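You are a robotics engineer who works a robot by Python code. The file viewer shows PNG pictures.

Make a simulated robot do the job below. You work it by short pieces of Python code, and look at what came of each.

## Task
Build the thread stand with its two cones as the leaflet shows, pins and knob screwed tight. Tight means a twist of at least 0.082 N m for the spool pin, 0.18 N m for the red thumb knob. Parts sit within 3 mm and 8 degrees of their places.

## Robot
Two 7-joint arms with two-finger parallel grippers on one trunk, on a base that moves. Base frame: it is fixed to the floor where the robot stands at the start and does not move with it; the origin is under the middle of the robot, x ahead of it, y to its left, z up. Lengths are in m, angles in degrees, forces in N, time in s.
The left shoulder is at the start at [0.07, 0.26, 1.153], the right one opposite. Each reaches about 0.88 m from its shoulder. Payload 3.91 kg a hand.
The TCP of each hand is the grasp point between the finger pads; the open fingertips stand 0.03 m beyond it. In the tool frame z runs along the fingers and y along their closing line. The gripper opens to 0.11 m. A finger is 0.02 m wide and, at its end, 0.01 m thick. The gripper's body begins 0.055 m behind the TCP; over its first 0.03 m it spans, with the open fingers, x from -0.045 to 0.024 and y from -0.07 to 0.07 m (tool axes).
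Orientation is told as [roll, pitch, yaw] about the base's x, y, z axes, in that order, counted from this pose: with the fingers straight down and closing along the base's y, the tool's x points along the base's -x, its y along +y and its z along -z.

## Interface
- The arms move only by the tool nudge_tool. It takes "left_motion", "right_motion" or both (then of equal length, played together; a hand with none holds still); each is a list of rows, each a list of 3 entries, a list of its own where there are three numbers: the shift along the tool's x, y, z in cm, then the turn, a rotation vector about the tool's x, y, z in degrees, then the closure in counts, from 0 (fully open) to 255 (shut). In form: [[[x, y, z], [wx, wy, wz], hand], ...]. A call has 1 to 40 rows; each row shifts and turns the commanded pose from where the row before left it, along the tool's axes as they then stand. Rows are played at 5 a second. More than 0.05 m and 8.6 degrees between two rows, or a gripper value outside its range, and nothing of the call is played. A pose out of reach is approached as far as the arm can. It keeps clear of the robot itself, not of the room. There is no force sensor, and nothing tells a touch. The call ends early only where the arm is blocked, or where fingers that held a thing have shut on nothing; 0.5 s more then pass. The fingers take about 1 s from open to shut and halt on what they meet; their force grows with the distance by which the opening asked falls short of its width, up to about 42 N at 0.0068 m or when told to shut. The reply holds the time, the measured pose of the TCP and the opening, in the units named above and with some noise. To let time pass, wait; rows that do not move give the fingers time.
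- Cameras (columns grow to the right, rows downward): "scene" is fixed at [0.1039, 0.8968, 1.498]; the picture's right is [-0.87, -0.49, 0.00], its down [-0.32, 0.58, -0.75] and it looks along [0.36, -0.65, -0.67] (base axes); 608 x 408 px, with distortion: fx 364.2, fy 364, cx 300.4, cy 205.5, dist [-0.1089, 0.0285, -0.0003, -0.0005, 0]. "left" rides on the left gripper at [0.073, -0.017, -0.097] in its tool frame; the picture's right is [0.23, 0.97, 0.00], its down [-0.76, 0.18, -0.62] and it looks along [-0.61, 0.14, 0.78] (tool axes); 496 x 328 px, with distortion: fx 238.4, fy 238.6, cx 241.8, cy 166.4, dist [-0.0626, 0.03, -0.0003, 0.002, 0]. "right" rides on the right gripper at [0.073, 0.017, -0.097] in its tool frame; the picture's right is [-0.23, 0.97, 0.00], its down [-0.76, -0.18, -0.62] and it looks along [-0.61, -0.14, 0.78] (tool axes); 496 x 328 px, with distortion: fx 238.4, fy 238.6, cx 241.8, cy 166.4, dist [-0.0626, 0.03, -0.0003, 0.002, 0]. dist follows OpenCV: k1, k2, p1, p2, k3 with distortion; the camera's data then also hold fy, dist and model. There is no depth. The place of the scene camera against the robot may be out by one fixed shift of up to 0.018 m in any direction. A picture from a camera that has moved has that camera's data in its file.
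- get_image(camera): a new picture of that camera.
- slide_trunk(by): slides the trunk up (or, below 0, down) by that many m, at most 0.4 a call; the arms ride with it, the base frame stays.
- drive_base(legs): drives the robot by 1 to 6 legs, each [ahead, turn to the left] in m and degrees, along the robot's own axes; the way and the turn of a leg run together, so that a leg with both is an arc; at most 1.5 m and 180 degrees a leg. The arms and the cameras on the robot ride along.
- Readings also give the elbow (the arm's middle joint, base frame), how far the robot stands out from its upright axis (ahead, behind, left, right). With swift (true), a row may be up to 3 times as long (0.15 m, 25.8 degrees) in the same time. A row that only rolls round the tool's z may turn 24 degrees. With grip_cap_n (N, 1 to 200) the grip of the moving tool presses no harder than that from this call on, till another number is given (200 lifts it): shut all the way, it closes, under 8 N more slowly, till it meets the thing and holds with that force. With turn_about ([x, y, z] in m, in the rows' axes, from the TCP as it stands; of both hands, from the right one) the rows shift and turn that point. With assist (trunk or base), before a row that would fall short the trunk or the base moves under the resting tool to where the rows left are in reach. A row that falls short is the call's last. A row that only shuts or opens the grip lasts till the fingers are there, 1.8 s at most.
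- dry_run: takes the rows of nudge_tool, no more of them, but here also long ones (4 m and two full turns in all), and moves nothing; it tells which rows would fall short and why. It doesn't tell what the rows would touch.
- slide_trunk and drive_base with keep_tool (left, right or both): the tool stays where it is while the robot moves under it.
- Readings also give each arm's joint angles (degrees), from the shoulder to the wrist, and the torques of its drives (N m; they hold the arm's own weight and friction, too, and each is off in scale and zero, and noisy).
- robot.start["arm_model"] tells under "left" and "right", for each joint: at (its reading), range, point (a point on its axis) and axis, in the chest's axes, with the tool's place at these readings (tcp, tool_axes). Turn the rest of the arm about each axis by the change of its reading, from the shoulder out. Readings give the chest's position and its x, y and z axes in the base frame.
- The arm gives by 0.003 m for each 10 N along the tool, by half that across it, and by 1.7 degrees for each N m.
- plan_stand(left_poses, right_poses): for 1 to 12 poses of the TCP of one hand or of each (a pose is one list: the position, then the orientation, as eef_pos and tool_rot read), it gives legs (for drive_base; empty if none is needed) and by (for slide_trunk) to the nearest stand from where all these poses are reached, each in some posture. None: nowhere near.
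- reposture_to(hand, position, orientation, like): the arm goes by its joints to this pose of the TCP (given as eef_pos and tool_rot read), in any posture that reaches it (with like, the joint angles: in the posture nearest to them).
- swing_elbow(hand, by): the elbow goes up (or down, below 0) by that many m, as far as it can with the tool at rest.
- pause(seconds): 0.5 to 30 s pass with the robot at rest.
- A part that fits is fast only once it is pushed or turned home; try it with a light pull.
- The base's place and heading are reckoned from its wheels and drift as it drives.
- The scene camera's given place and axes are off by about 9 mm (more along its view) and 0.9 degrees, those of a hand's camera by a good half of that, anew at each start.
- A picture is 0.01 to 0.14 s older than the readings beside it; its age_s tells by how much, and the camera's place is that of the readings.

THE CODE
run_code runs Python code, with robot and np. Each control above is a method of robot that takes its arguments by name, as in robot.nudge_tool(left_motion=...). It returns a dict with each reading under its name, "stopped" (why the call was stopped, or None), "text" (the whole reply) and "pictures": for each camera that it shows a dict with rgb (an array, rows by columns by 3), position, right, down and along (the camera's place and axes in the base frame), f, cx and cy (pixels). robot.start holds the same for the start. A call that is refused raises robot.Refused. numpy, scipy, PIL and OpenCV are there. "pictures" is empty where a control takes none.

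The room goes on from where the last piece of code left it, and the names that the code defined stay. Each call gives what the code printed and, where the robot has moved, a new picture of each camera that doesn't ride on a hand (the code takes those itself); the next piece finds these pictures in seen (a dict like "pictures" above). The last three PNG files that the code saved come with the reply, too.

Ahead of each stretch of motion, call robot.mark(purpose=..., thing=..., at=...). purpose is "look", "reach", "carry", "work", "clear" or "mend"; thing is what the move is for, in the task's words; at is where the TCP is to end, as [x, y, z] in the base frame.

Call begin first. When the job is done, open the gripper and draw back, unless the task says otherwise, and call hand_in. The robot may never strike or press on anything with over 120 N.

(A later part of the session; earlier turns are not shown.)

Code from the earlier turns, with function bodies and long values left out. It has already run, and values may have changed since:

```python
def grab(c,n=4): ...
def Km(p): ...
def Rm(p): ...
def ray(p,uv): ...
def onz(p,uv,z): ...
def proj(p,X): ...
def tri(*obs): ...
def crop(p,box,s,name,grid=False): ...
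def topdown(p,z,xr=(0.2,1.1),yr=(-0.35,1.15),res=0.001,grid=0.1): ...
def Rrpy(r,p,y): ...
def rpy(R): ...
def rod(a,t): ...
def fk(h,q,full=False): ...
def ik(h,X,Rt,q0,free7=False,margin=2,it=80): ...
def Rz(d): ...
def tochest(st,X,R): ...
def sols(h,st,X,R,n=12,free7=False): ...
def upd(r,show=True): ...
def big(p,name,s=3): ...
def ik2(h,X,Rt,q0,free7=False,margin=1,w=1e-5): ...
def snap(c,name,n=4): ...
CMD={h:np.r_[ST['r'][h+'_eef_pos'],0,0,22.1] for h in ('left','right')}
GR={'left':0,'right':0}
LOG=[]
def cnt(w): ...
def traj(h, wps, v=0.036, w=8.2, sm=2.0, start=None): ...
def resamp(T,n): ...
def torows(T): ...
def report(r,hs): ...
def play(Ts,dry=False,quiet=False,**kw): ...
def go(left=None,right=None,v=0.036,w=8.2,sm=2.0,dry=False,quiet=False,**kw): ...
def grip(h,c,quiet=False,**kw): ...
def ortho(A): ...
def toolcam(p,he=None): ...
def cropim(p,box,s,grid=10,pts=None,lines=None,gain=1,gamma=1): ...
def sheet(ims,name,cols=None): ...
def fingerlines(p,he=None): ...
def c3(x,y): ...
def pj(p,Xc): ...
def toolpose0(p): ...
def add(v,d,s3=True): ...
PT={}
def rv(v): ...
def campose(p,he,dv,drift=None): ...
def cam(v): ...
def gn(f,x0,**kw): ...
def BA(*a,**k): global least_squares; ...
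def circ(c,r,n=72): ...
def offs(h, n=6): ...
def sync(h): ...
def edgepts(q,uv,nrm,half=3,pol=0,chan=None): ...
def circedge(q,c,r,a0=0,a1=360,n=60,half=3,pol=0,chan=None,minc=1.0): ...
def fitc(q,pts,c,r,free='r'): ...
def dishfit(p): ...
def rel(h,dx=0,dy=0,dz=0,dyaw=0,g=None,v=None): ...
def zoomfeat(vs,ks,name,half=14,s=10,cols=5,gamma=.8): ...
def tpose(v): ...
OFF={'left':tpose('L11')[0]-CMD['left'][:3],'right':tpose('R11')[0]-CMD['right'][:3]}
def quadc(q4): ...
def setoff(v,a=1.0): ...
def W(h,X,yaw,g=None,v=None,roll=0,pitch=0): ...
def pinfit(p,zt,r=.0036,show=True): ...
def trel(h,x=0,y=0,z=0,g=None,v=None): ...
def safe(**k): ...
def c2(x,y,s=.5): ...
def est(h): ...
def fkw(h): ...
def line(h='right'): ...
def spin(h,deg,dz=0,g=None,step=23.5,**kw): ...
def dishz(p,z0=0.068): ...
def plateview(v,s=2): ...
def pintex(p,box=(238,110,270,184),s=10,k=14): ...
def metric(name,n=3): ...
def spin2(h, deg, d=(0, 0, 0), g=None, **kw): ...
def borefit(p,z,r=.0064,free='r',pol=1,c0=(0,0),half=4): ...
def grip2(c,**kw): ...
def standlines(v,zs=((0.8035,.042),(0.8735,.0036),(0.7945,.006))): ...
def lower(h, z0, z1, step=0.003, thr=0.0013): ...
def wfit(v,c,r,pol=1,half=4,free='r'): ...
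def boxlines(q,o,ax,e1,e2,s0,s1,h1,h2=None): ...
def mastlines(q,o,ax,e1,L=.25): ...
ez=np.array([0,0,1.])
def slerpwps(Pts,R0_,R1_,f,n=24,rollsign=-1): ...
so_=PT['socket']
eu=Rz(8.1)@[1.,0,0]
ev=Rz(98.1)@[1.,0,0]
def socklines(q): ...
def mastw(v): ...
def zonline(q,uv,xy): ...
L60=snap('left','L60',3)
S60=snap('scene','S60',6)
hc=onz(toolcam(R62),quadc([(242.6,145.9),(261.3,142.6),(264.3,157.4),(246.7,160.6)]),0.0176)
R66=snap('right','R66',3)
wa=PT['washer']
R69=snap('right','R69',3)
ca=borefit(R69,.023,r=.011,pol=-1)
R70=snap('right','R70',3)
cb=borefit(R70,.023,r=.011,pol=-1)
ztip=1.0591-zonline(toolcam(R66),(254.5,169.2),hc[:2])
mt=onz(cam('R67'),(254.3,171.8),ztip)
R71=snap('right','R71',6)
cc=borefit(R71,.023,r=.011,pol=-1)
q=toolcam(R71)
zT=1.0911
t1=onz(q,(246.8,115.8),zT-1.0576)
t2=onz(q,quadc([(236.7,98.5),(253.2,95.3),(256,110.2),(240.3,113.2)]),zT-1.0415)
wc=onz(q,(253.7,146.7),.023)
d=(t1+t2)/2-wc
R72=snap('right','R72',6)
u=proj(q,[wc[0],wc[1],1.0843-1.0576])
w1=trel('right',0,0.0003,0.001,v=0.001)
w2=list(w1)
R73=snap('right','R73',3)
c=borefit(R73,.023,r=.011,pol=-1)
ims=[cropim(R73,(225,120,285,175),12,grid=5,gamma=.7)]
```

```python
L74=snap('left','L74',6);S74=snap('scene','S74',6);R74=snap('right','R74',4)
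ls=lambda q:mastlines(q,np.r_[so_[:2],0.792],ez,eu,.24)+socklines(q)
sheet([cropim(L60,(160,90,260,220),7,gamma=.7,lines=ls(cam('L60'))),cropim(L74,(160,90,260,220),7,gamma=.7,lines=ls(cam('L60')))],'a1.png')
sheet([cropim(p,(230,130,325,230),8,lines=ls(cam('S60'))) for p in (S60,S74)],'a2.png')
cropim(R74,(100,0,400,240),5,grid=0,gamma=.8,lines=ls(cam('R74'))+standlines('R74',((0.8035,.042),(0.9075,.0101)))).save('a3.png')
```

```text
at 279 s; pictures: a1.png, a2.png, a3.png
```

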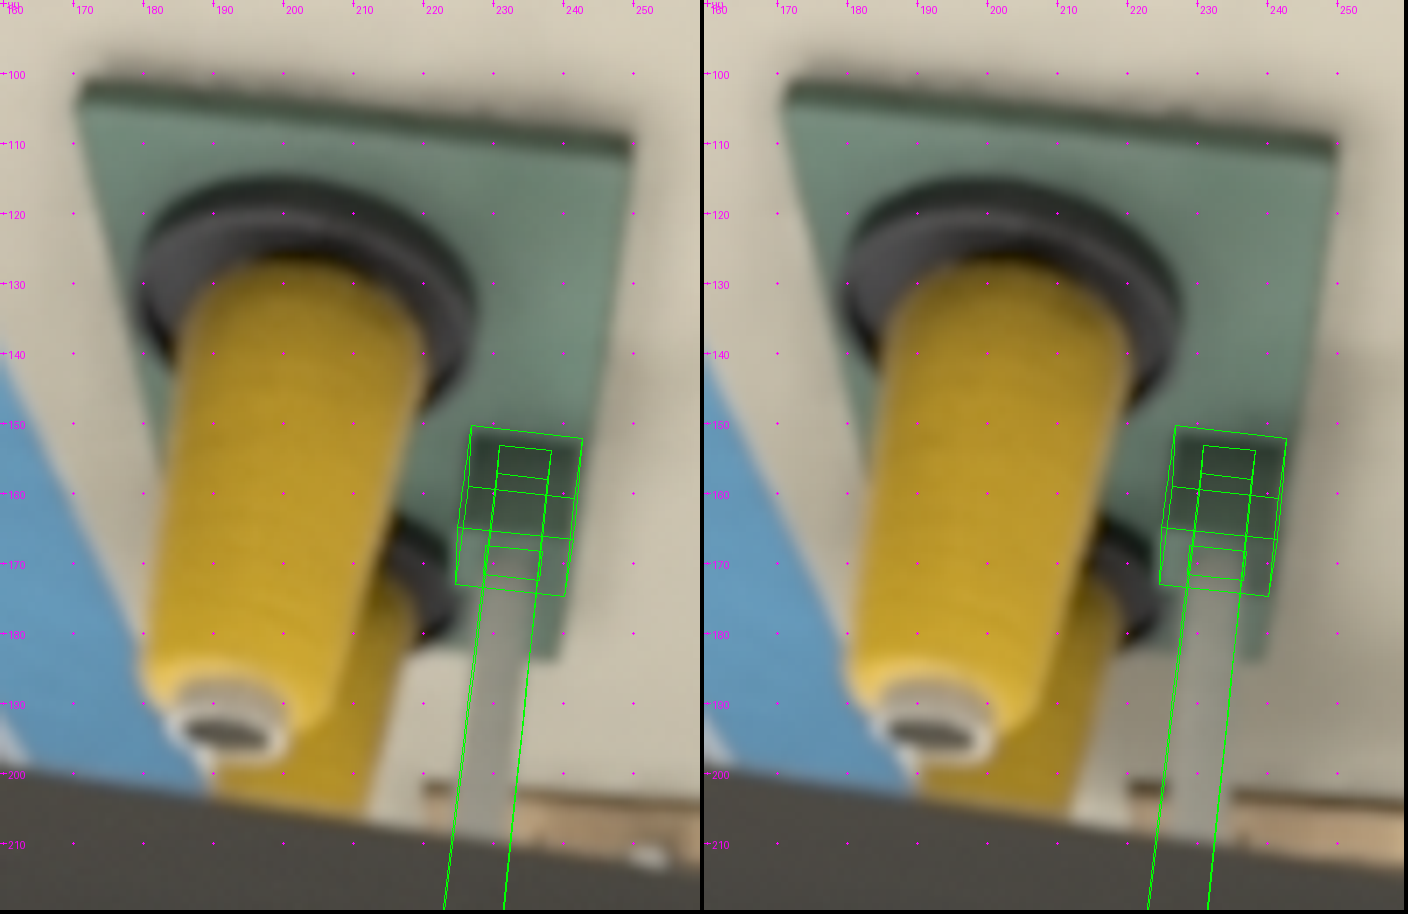

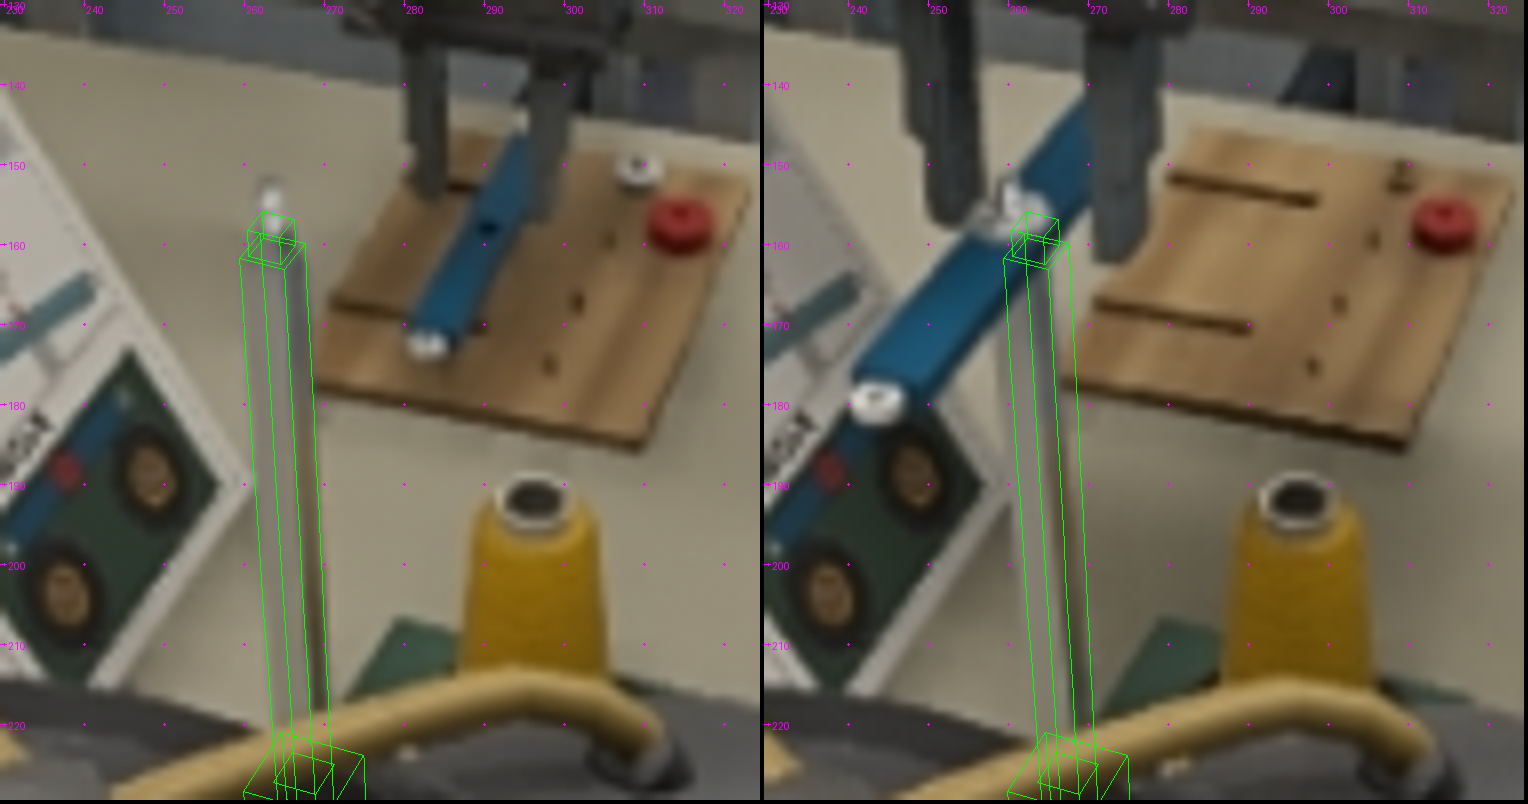

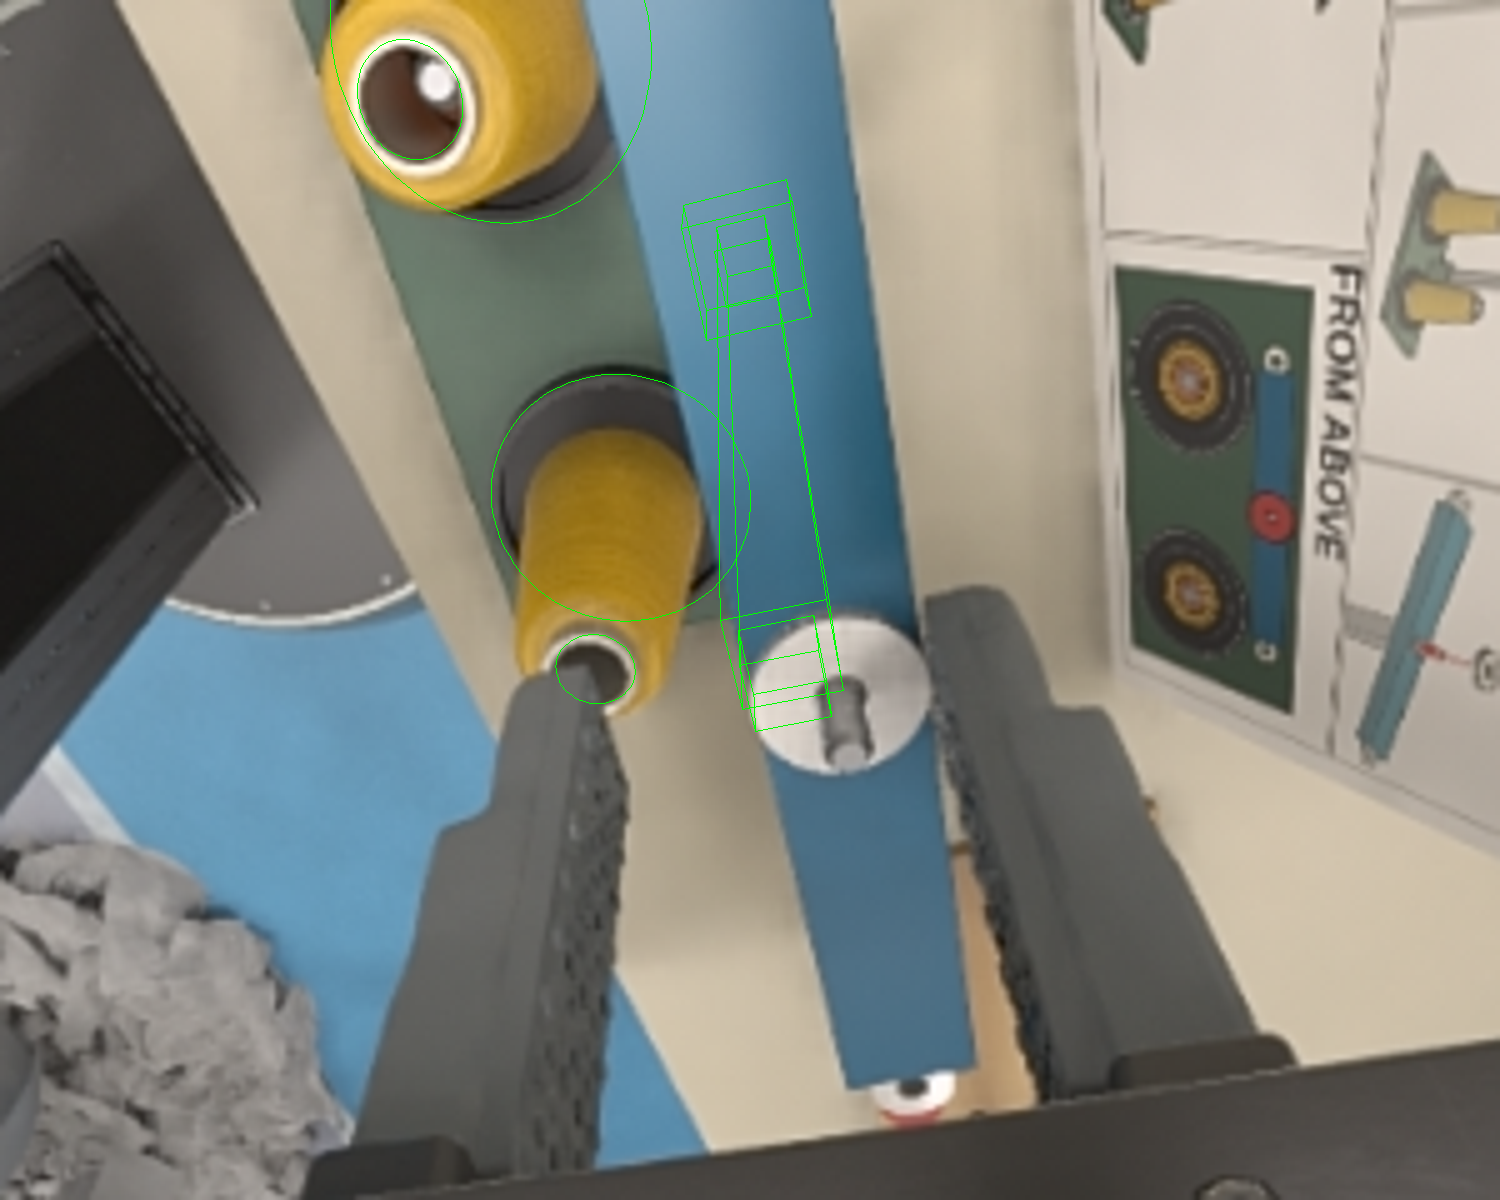

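```python
kn=PT['knob'];rb=onz(cam('R68'),[(186.3,64.5),(199.5,64.7),(211.2,72.3)],kn[2]-0.001)-kn
az=np.degrees(np.arctan2(rb[:,1],rb[:,0]));print(az,np.linalg.norm(rb[:,:2],axis=1),'peg',onz(cam('R60'),c3(528,312),0.797)-kn)
a0=np.degrees(np.angle(np.mean(np.exp(1j*np.radians(az*12)))))/12+15
kyaw=min([a0+30*k-90 for k in range(-3,4)],key=lambda y:abs(y+95));print(kyaw)
OFF['right']=np.array([-0.0012,-0.0015,0.0008])
robot.mark(purpose='reach',thing='red thumb knob',at=[kn[0],kn[1],0.817])
safe(right=[rel('right',dx=0.003,dz=0.035,v=0.012),[0.53,0.21,1.105,0,0,-84],W('right',[kn[0]+0.012,kn[1]+0.005,0.89],kyaw,cnt(0.044)),W('right',[kn[0],kn[1],0.842],kyaw,None,0.02)])
R75=snap('right','R75');S75=snap('scene','S75',6)
c=wfit('R75',kn,.0032,pol=1,half=3);add('R75',dict(knob=tuple(proj(cam('R75'),c))+(.2,)),False)
BA(show=['knob']);setoff('R75')
sheet([cropim(R75,(180,70,340,200),6,grid=20,gamma=.8),cropim(S75,(230,130,325,230),8,lines=ls(cam('S60')))],'k.png')
```

```text
[102.5207  72.5398  41.9453] [0.0144 0.0145 0.0143] peg [ 0.013   0.0693 -0.0048]
-92.66464079755104
21 rows: every row is in reach
t 284.1 stopped None
right cmd [  0.5573  -0.0595   0.8412   0.      -0.     -92.6646] err mm [-2.1  0.2  2.2] deg [-0.3  0.1  0.2] w 0.0431 
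   q [109.4, 64.7, -129.3, 138.3, -69.6, -10.2, -86.4] tau [13.47, -4.6, 7.34, 0.97, 0.3, -0.16, 0.03] chest z 1.1522
R75 circle [ 0.5556 -0.0607  0.8018] r 3.25 0.0 rel TCP mm [  0.33  -1.19 -40.75]
rms 0.5348495086969757 HE L [ 3.5  5.1 -4.9 -4.1 -2.2 -0.2] R [ 5.9 -6.4 -0.2 -0.2  3.7 -6.1] sd [0.2 0.2 0.5 1.1 1.5 1.4 0.2 0.1 0.5 0.7 1.1 0.8] geo [ 0.0095  0.03    0.0231 -0.0631  0.0249  0.0454] drift [ 0.0012 -0.0001 -0.0008]
knob [ 0.5561 -0.061   0.8018] [0.2 0.3 0.6]
  res L0 holderR_top [1.8 1.2]
  res R3 mtip [1.2 0.4]
OFF [-1.62 -0.22  1.38] rot err [-0.32  0.06  0.16]
at 284 s; pictures: scene, k.png
```

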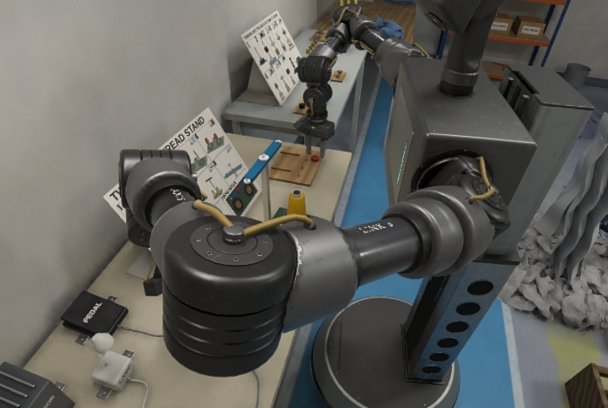

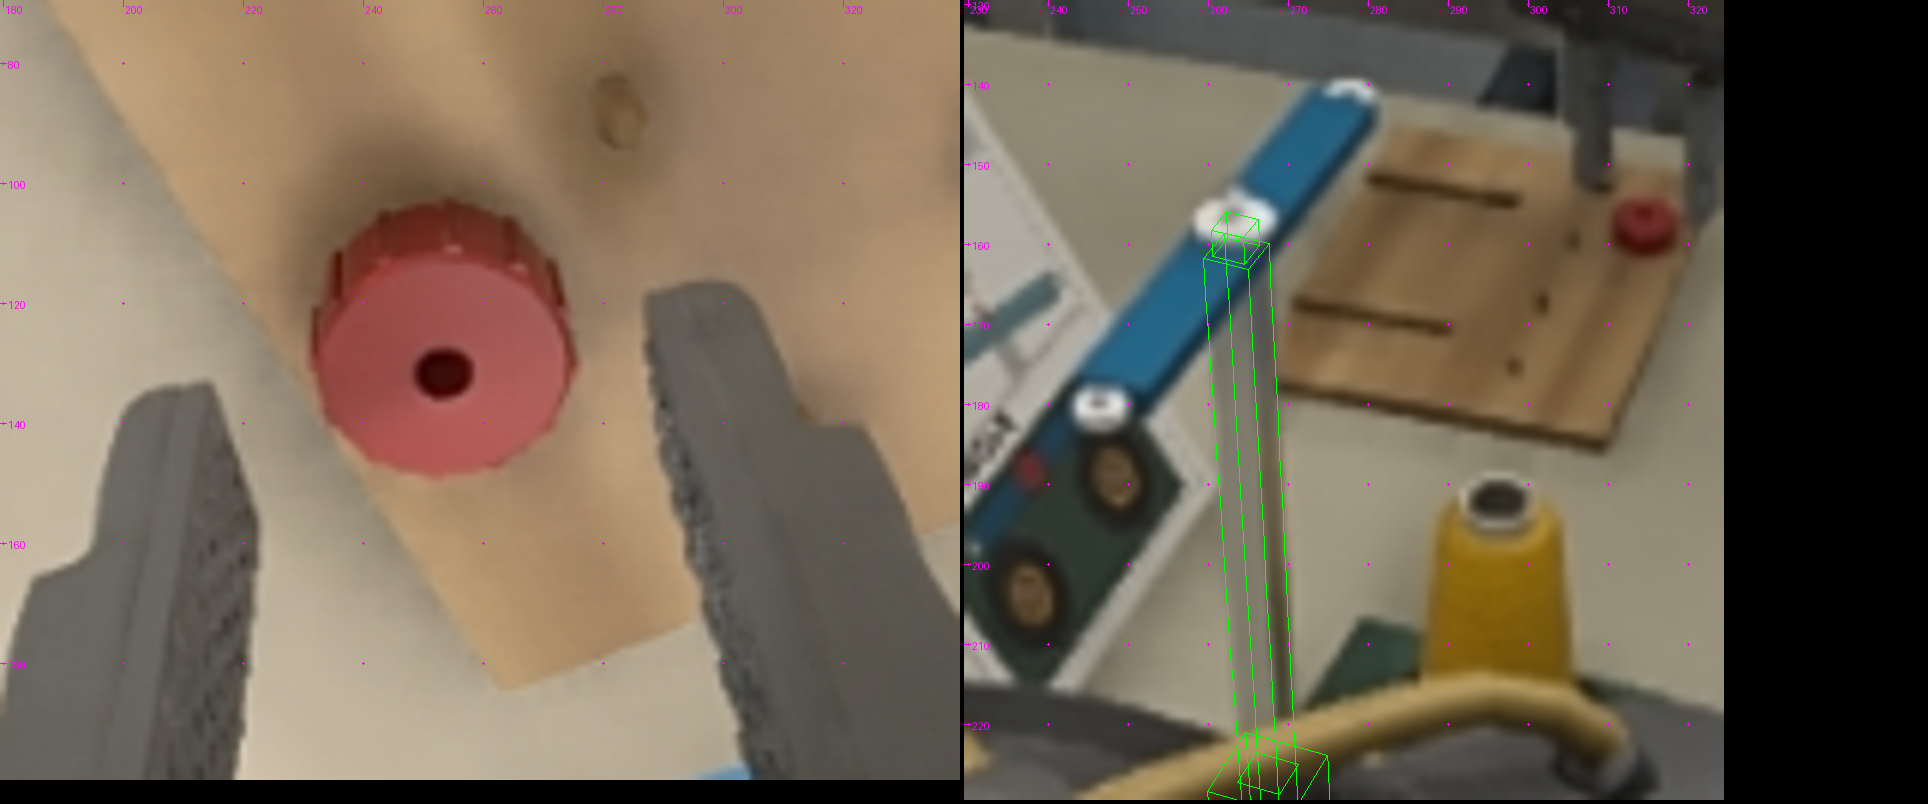

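```python
import inspect
p=snap('right','R76');s=snap('scene','S76');l=snap('left','L76')
sheet([cropim(p,(0,0,496,328),2,grid=50),cropim(l,(0,0,496,328),2,grid=50)],'a76.png',1)
cropim(s,(150,60,450,300),4,grid=20).save('s76.png')
line('right')
```

```text
t 284.1 cmd z 0.8412 yaw -92.7 est [ 0.5553 -0.0596  0.8425] dev mm [-0.4  0.2 -0.1] fk dev [-3.2 -0.9  1.1] rot [-0.1, -0.3, -92.5] w 0.0431 q7 -86.4 tau [13.47, -4.6, 7.34, 0.97, 0.3, -0.16, 0.03]
at 284 s; pictures: a76.png, s76.png
```

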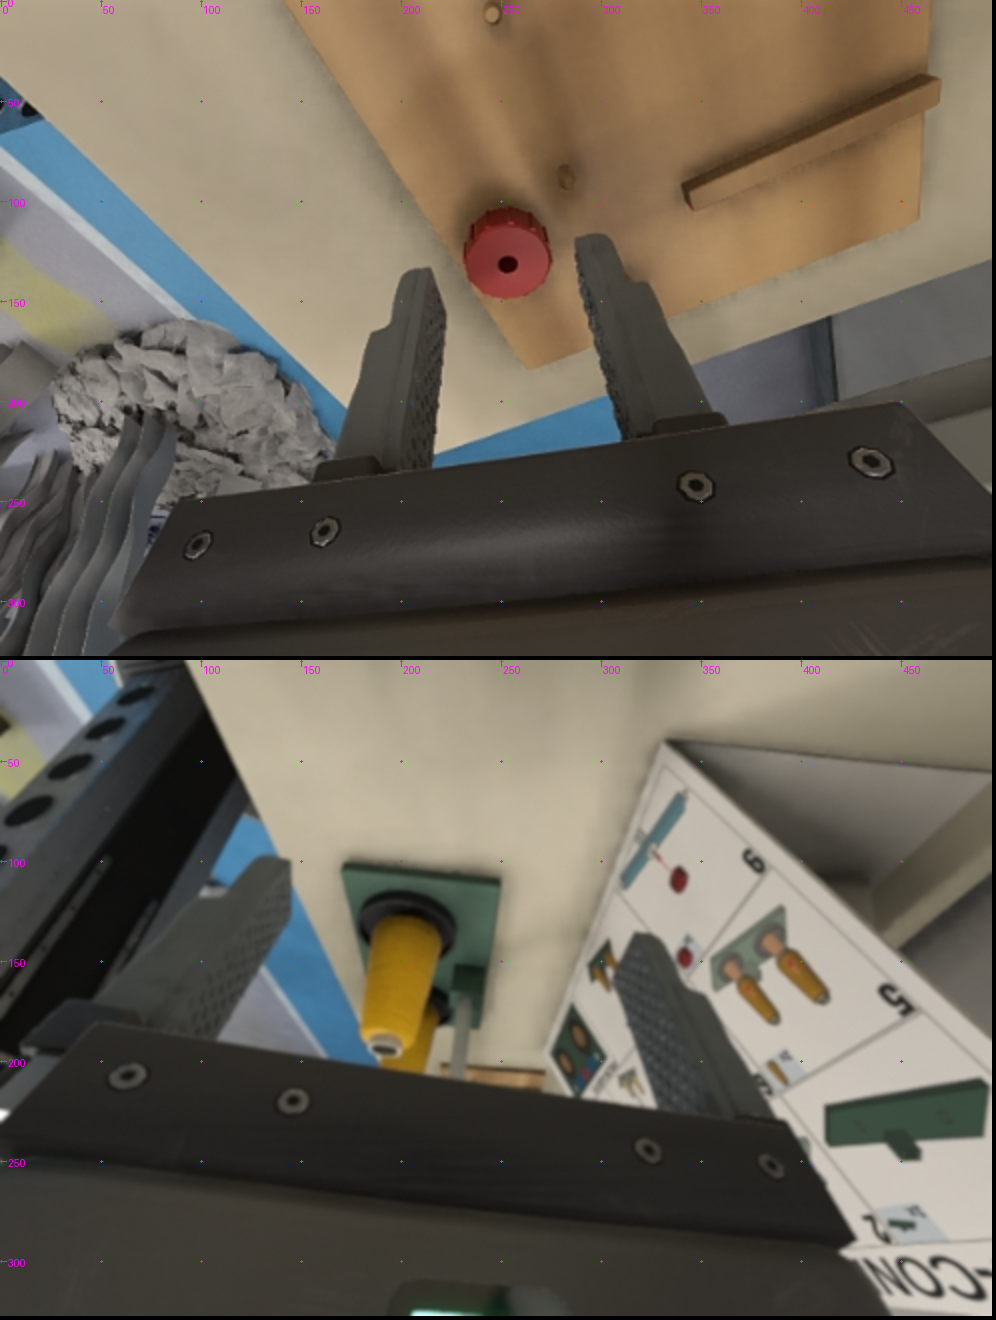

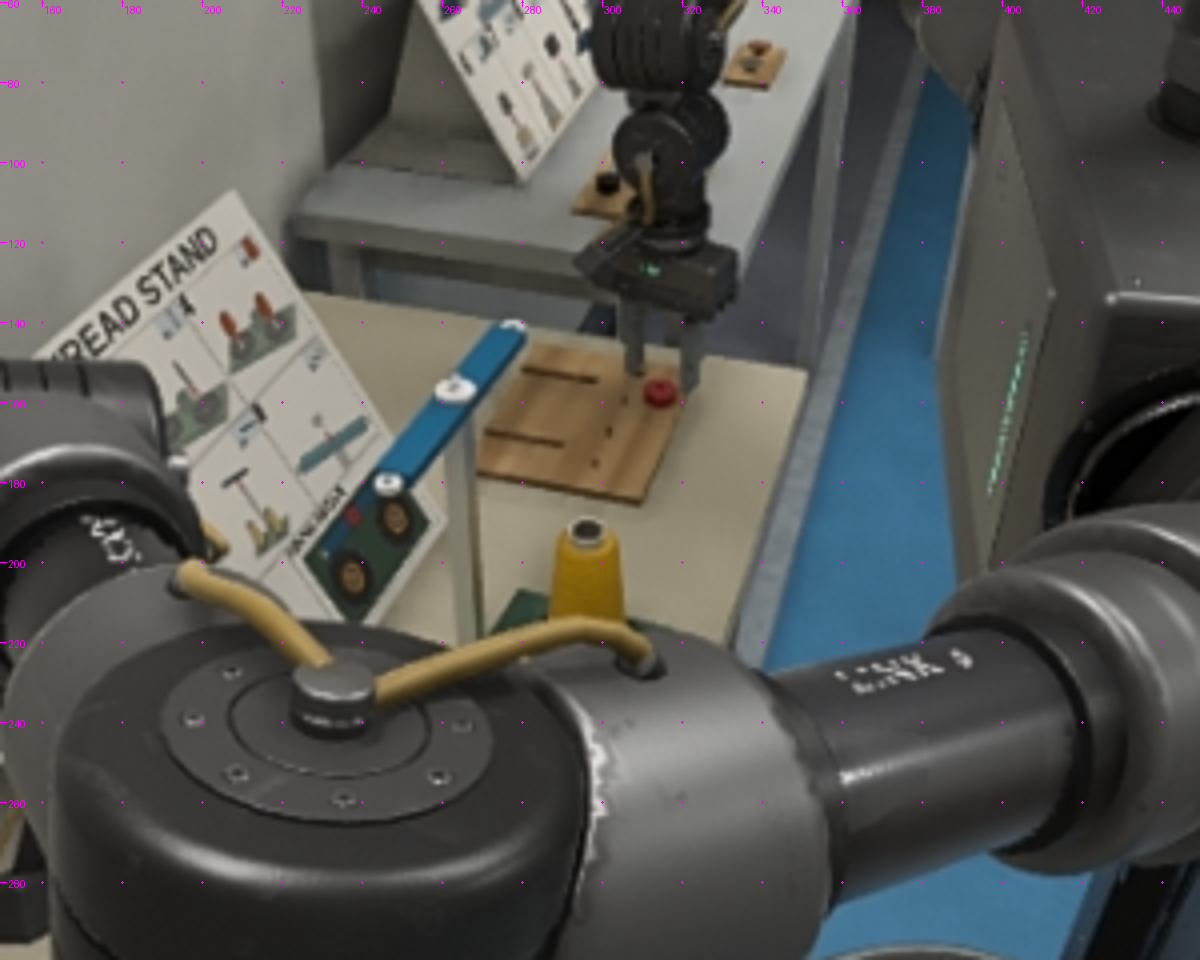

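```python
kn=PT['knob']
robot.mark(purpose='reach',thing='red thumb knob',at=[float(kn[0]),float(kn[1]),0.818])
go(right=[W('right',[kn[0],kn[1]+0.0008,0.818],kyaw,cnt(0.039))],v=0.012)
p=snap('right','R77');line()
c=borefit(p,0.0162,r=.0032)
sheet([cropim(p,(170,90,350,240),5,grid=10)],'a77.png',1)
```

```text
t 285.3 stopped None
right cmd [  0.5577  -0.06     0.8166  -0.       0.     -92.6646] err mm [-0.7 -0.1  3.5] deg [-0.3  0.   0.3] w 0.0401 
   q [104.9, 64.3, -129.5, 135.9, -67.0, -13.6, -88.9] tau [12.7, -2.87, 6.33, 0.91, 0.53, -0.1, -0.04] chest z 1.1534
t 285.3 cmd z 0.8166 yaw -92.7 est [ 0.5569 -0.0597  0.8196] dev mm [0.8 0.5 1.6] fk dev [-2.3 -0.4  3.1] rot [0.0, -0.3, -92.4] w 0.0401 q7 -88.9 tau [12.7, -2.87, 6.33, 0.91, 0.53, -0.1, -0.04]
right circle in tool mm [ 0.17 -0.26 16.2 ] r 3.17 0.05
at 285 s; pictures: scene, a77.png
```

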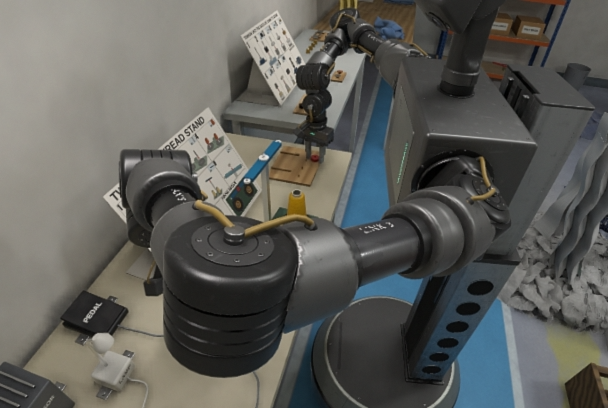

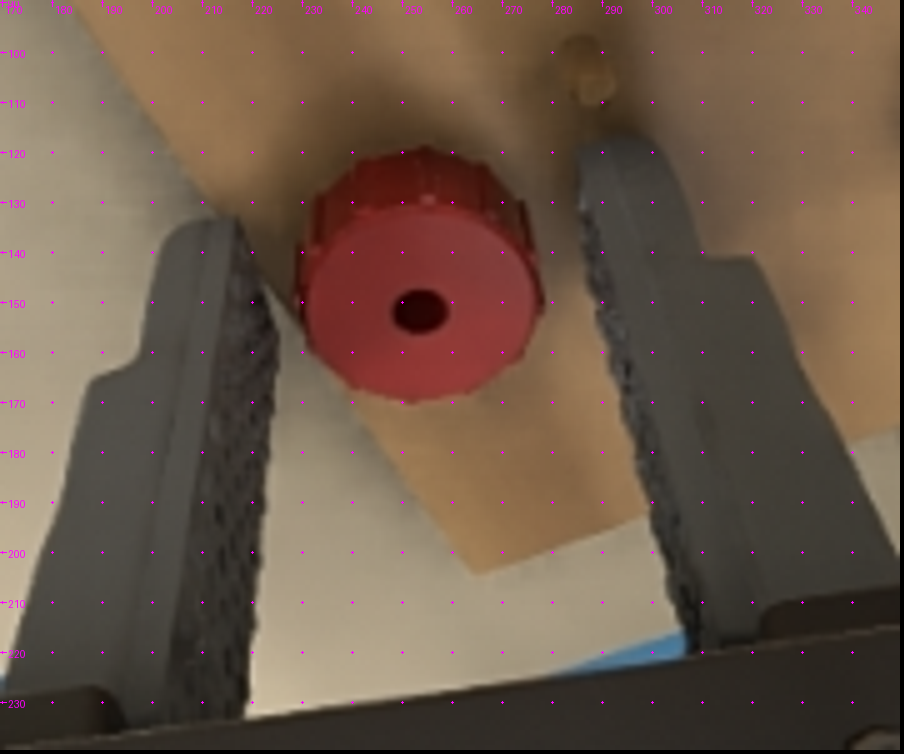

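```python
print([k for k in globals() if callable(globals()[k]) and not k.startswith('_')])
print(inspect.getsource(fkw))
for c,r in LOG[-14:]:
    print(r['t'],np.round(c['right'],4),np.round((np.array(r['right_eef_pos'])-c['right'][:3])*1e3,1),r['right_joint torques'],r['right_gripper_width'])
print(onz(toolcam(p),[288,107],0.0226),onz(toolcam(p),[288,107],0.028))
```

```text
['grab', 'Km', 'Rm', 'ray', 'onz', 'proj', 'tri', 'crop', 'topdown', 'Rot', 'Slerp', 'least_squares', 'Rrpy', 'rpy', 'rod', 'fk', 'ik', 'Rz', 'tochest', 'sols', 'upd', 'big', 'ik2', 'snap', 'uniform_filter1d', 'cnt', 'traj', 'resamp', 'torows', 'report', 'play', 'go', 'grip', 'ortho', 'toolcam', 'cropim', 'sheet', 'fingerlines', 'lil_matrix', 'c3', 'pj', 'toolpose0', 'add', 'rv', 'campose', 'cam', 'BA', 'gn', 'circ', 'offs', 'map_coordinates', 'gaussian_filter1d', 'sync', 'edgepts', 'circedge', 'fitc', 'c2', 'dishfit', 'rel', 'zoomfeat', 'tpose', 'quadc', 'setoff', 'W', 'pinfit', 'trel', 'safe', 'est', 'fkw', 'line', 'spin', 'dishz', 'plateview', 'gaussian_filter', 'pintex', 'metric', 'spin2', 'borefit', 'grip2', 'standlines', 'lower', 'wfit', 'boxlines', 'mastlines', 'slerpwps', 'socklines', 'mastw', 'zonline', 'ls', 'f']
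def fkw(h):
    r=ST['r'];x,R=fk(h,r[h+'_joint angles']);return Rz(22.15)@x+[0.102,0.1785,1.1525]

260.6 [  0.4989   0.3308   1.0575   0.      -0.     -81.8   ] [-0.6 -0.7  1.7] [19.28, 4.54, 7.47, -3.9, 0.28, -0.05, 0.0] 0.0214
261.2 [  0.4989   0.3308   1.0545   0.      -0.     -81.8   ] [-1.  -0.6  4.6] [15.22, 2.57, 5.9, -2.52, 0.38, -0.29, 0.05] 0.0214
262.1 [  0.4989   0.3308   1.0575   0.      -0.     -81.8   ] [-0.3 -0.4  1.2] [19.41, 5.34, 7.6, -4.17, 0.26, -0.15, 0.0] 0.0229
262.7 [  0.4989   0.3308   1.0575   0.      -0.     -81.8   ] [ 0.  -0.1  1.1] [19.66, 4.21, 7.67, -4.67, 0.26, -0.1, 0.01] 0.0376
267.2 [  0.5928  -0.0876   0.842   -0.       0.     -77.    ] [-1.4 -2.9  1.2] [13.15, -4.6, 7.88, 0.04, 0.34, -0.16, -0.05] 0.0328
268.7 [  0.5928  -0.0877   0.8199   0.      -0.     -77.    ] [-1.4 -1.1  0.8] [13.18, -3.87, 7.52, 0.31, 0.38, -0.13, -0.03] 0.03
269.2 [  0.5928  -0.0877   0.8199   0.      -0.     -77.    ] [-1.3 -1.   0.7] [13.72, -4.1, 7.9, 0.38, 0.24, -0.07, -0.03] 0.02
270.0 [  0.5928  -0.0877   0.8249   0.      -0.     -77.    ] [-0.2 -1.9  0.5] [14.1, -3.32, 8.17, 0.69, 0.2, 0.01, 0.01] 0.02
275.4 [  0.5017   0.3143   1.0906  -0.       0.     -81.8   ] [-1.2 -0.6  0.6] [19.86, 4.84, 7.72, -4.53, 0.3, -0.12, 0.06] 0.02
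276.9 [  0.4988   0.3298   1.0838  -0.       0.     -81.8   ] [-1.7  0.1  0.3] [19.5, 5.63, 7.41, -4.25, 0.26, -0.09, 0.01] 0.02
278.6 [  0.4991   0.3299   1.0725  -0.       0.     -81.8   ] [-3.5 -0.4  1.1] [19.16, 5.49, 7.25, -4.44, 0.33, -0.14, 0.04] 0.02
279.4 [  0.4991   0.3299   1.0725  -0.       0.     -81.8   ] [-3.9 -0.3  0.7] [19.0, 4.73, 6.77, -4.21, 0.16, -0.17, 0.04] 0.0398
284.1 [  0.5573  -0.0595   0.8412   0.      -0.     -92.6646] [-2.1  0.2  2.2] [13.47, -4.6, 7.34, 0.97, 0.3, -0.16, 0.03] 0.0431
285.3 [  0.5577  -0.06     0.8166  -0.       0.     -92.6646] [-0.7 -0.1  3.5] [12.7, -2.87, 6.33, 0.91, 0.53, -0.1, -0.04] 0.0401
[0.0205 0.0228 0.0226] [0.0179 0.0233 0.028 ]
at 285 s; pictures: none, as the robot has not moved
```

```python
a=np.r_[CMD['right'],GR['right']];b=a.copy();b[2]+=0.002;c_=b.copy();c_[6]=255
play({'right':np.array([a,b,c_])});line()
p1=snap('right','R78');borefit(p1,0.0185,r=.0032)
robot.mark(purpose='carry',thing='red thumb knob',at=[float(mt[0]),float(mt[1]),1.083])
go(right=[rel('right',dz=0.006)],v=0.006,sm=0.5);line()
p2=snap('right','R79');borefit(p2,0.0185,r=.0032)
sheet([cropim(p,(190,100,320,200),5,grid=10) for p in (p1,p2)],'a78.png',2)
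```

```text
t 286.2 stopped None
right cmd [  0.5577  -0.06     0.8186  -0.       0.     -92.6646] err mm [-0.7  0.1  2. ] deg [-0.3  0.  -0.2] w 0.0285 
   q [105.0, 64.3, -129.5, 136.0, -67.1, -13.5, -88.2] tau [12.97, -3.71, 6.4, 1.34, 0.43, -0.09, 0.04] chest z 1.1532
t 286.2 cmd z 0.8186 yaw -92.7 est [ 0.5565 -0.06    0.8206] dev mm [0.5 0.2 0.6] fk dev [-2.6 -0.5  1.6] rot [0.0, -0.3, -92.9] w 0.0285 q7 -88.2 tau [12.97, -3.71, 6.4, 1.34, 0.43, -0.09, 0.04]
right circle in tool mm [-1.25 -0.22 18.5 ] r 3.21 0.05
t 287.1 stopped None
right cmd [  0.5577  -0.06     0.8246  -0.       0.     -92.6646] err mm [-1.5 -0.5  1.2] deg [-0.3 -0.1 -0.2] w 0.0285 
   q [105.9, 64.5, -129.2, 136.6, -67.9, -12.8, -87.7] tau [13.35, -3.85, 7.22, 0.86, 0.3, -0.16, -0.07] chest z 1.1525
t 287.1 cmd z 0.8246 yaw -92.7 est [ 0.5565 -0.0613  0.8256] dev mm [ 0.5 -1.1 -0.4] fk dev [-2.7 -0.7  1. ] rot [0.1, -0.3, -92.9] w 0.0285 q7 -87.7 tau [13.35, -3.85, 7.22, 0.86, 0.3, -0.16, -0.07]
right circle in tool mm [-1.26 -0.21 18.5 ] r 3.21 0.06
at 287 s; pictures: scene, a78.png
```

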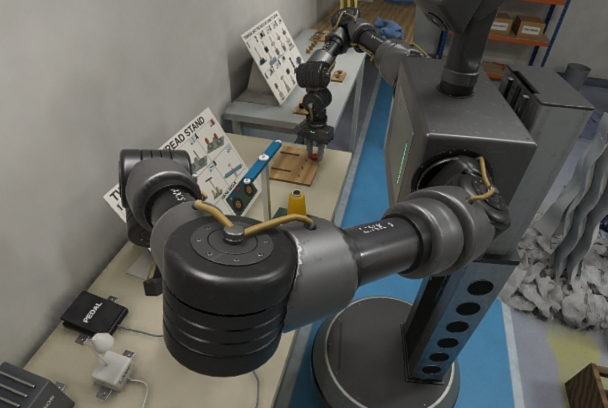

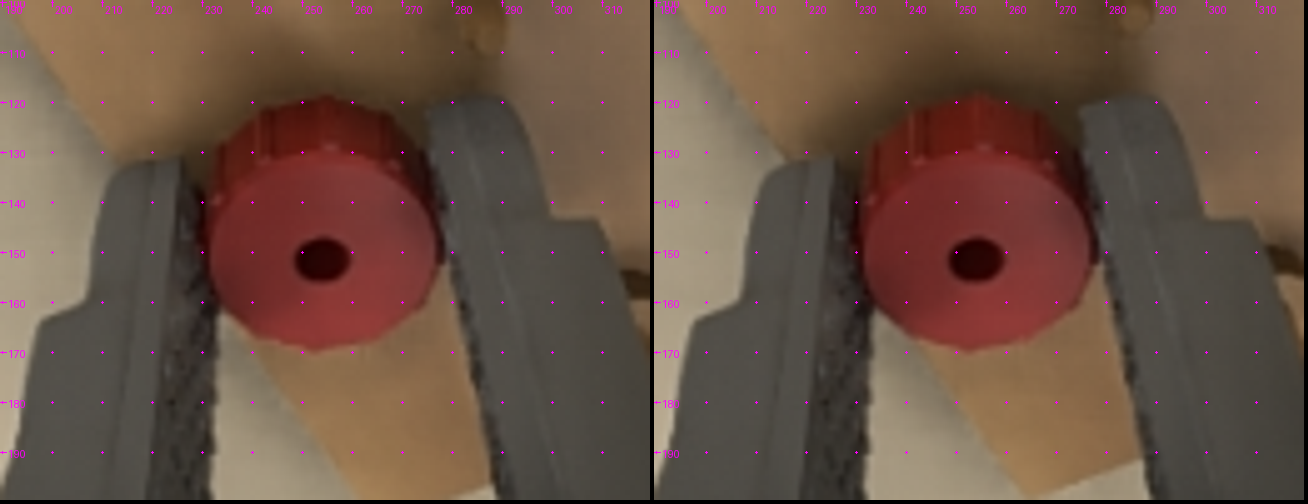

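```python
KC=np.array([-0.00125,-0.0002,0.0185])
yw=25.0
OFFm=np.array([-0.0012,-0.0008,0.001])
tx=Rrpy(0,0,yw)[:,0]
via=mt+0.04*eu-0.16*ev
hov=np.r_[(mt-0.0175*tx)[:2],1.101]-OFFm
wps=[rel('right',dz=0.03,v=0.02),[via[0],via[1],1.112,0,0,-15,None],[hov[0],hov[1]-0.02,1.11,0,0,yw-3,None],list(hov)+[0,0,yw,None,0.015]]
safe(right=wps,v=0.036)
OFF['right']=OFFm.copy()
line()
p=snap('right','R80');s=snap('scene','S80')
sheet([cropim(p,(0,0,496,328),2,grid=50),cropim(p,(190,70,320,180),6,grid=10)],'a80.png',1)
cropim(s,(200,90,330,230),6,grid=10).save('s80.png')
```

```text
20 rows: every row is in reach
t 291.6 stopped None
right cmd [ 0.5155  0.3375  1.1     0.     -0.     25.    ] err mm [-2.3 -0.1  0.6] deg [ 0.1 -0.2  0.4] w 0.0285 
   q [134.1, 1.7, -107.9, 101.9, -63.9, 39.6, -170.6] tau [19.79, 5.43, 6.97, -4.74, 0.17, -0.06, -0.01] chest z 1.1523
t 291.6 cmd z 1.1000 yaw 25.0 est [0.5132 0.3372 1.1006] dev mm [-1.1  0.5 -0.4] fk dev [-2.8 -1.7  0.9] rot [0.0, -0.2, 25.4] w 0.0285 q7 -170.6 tau [19.79, 5.43, 6.97, -4.74, 0.17, -0.06, -0.01]
at 292 s; pictures: scene, a80.png, s80.png
```

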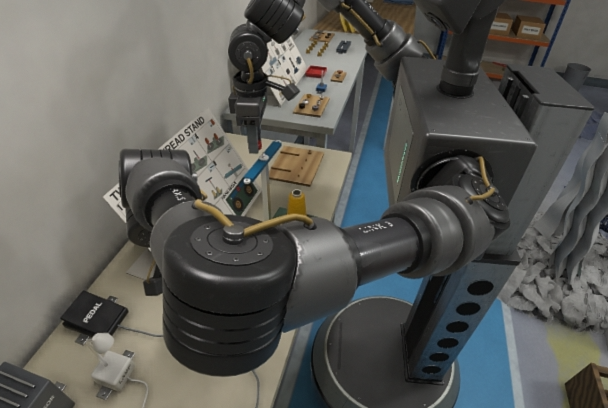

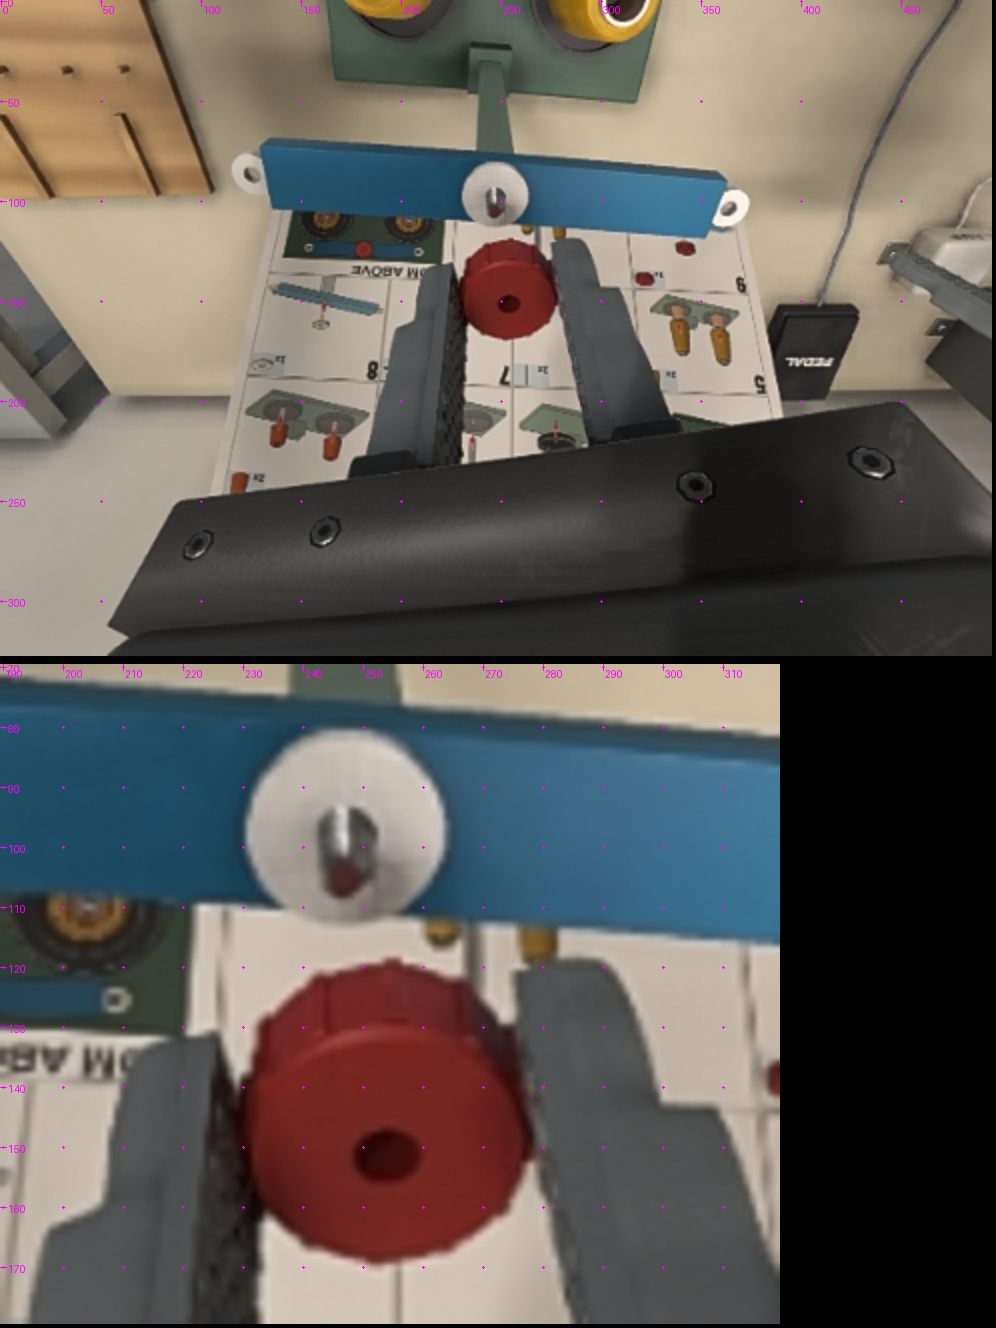

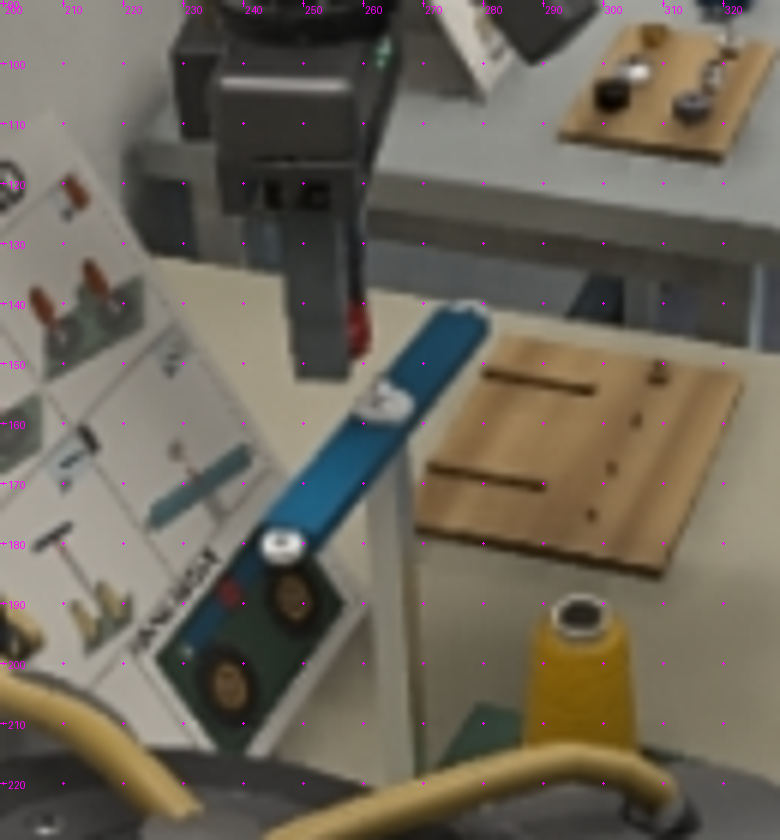

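```python
q=toolcam(p)
borefit(p,0.0185,r=.0032)
zt=1.1008-1.0576;zw=1.1008-1.044
tip=onz(q,[247.1,105.0],zt);print('tip',tip)
cw=borefit(p,zw,r=0.011,pol=-1,c0=(0.0165,0),half=4)
print('stud base near edge',onz(q,[247,93.2],zw))
def cir(c,r): 
    a=np.linspace(0,2*np.pi,40);return proj(q,np.c_[c[0]+r*np.cos(a),c[1]+r*np.sin(a),np.full(40,c[2])])
L=[cir(tip,0.002),cir([tip[0],tip[1],zw],0.003),cir(cw,0.011),cir(KC,0.0143),cir(KC+[0,0,0.016],0.0143)]
sheet([cropim(p,(220,72,285,175),10,grid=5,lines=L),cropim(p,(220,72,285,175),10,grid=5)],'a81.png',2)
add('R80') if False else None
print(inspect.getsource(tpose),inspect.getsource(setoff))
```

```text
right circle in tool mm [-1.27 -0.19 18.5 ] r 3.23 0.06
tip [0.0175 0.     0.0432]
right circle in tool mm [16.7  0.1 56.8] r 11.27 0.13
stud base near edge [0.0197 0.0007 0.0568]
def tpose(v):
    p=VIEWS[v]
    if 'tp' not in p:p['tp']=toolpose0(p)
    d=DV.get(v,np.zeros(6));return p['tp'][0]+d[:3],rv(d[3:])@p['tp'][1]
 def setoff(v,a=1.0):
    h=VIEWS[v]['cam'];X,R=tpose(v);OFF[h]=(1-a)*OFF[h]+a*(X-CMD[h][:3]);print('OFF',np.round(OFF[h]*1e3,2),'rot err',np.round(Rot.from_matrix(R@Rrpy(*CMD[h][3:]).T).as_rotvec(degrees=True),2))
at 292 s; pictures: a81.png
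```

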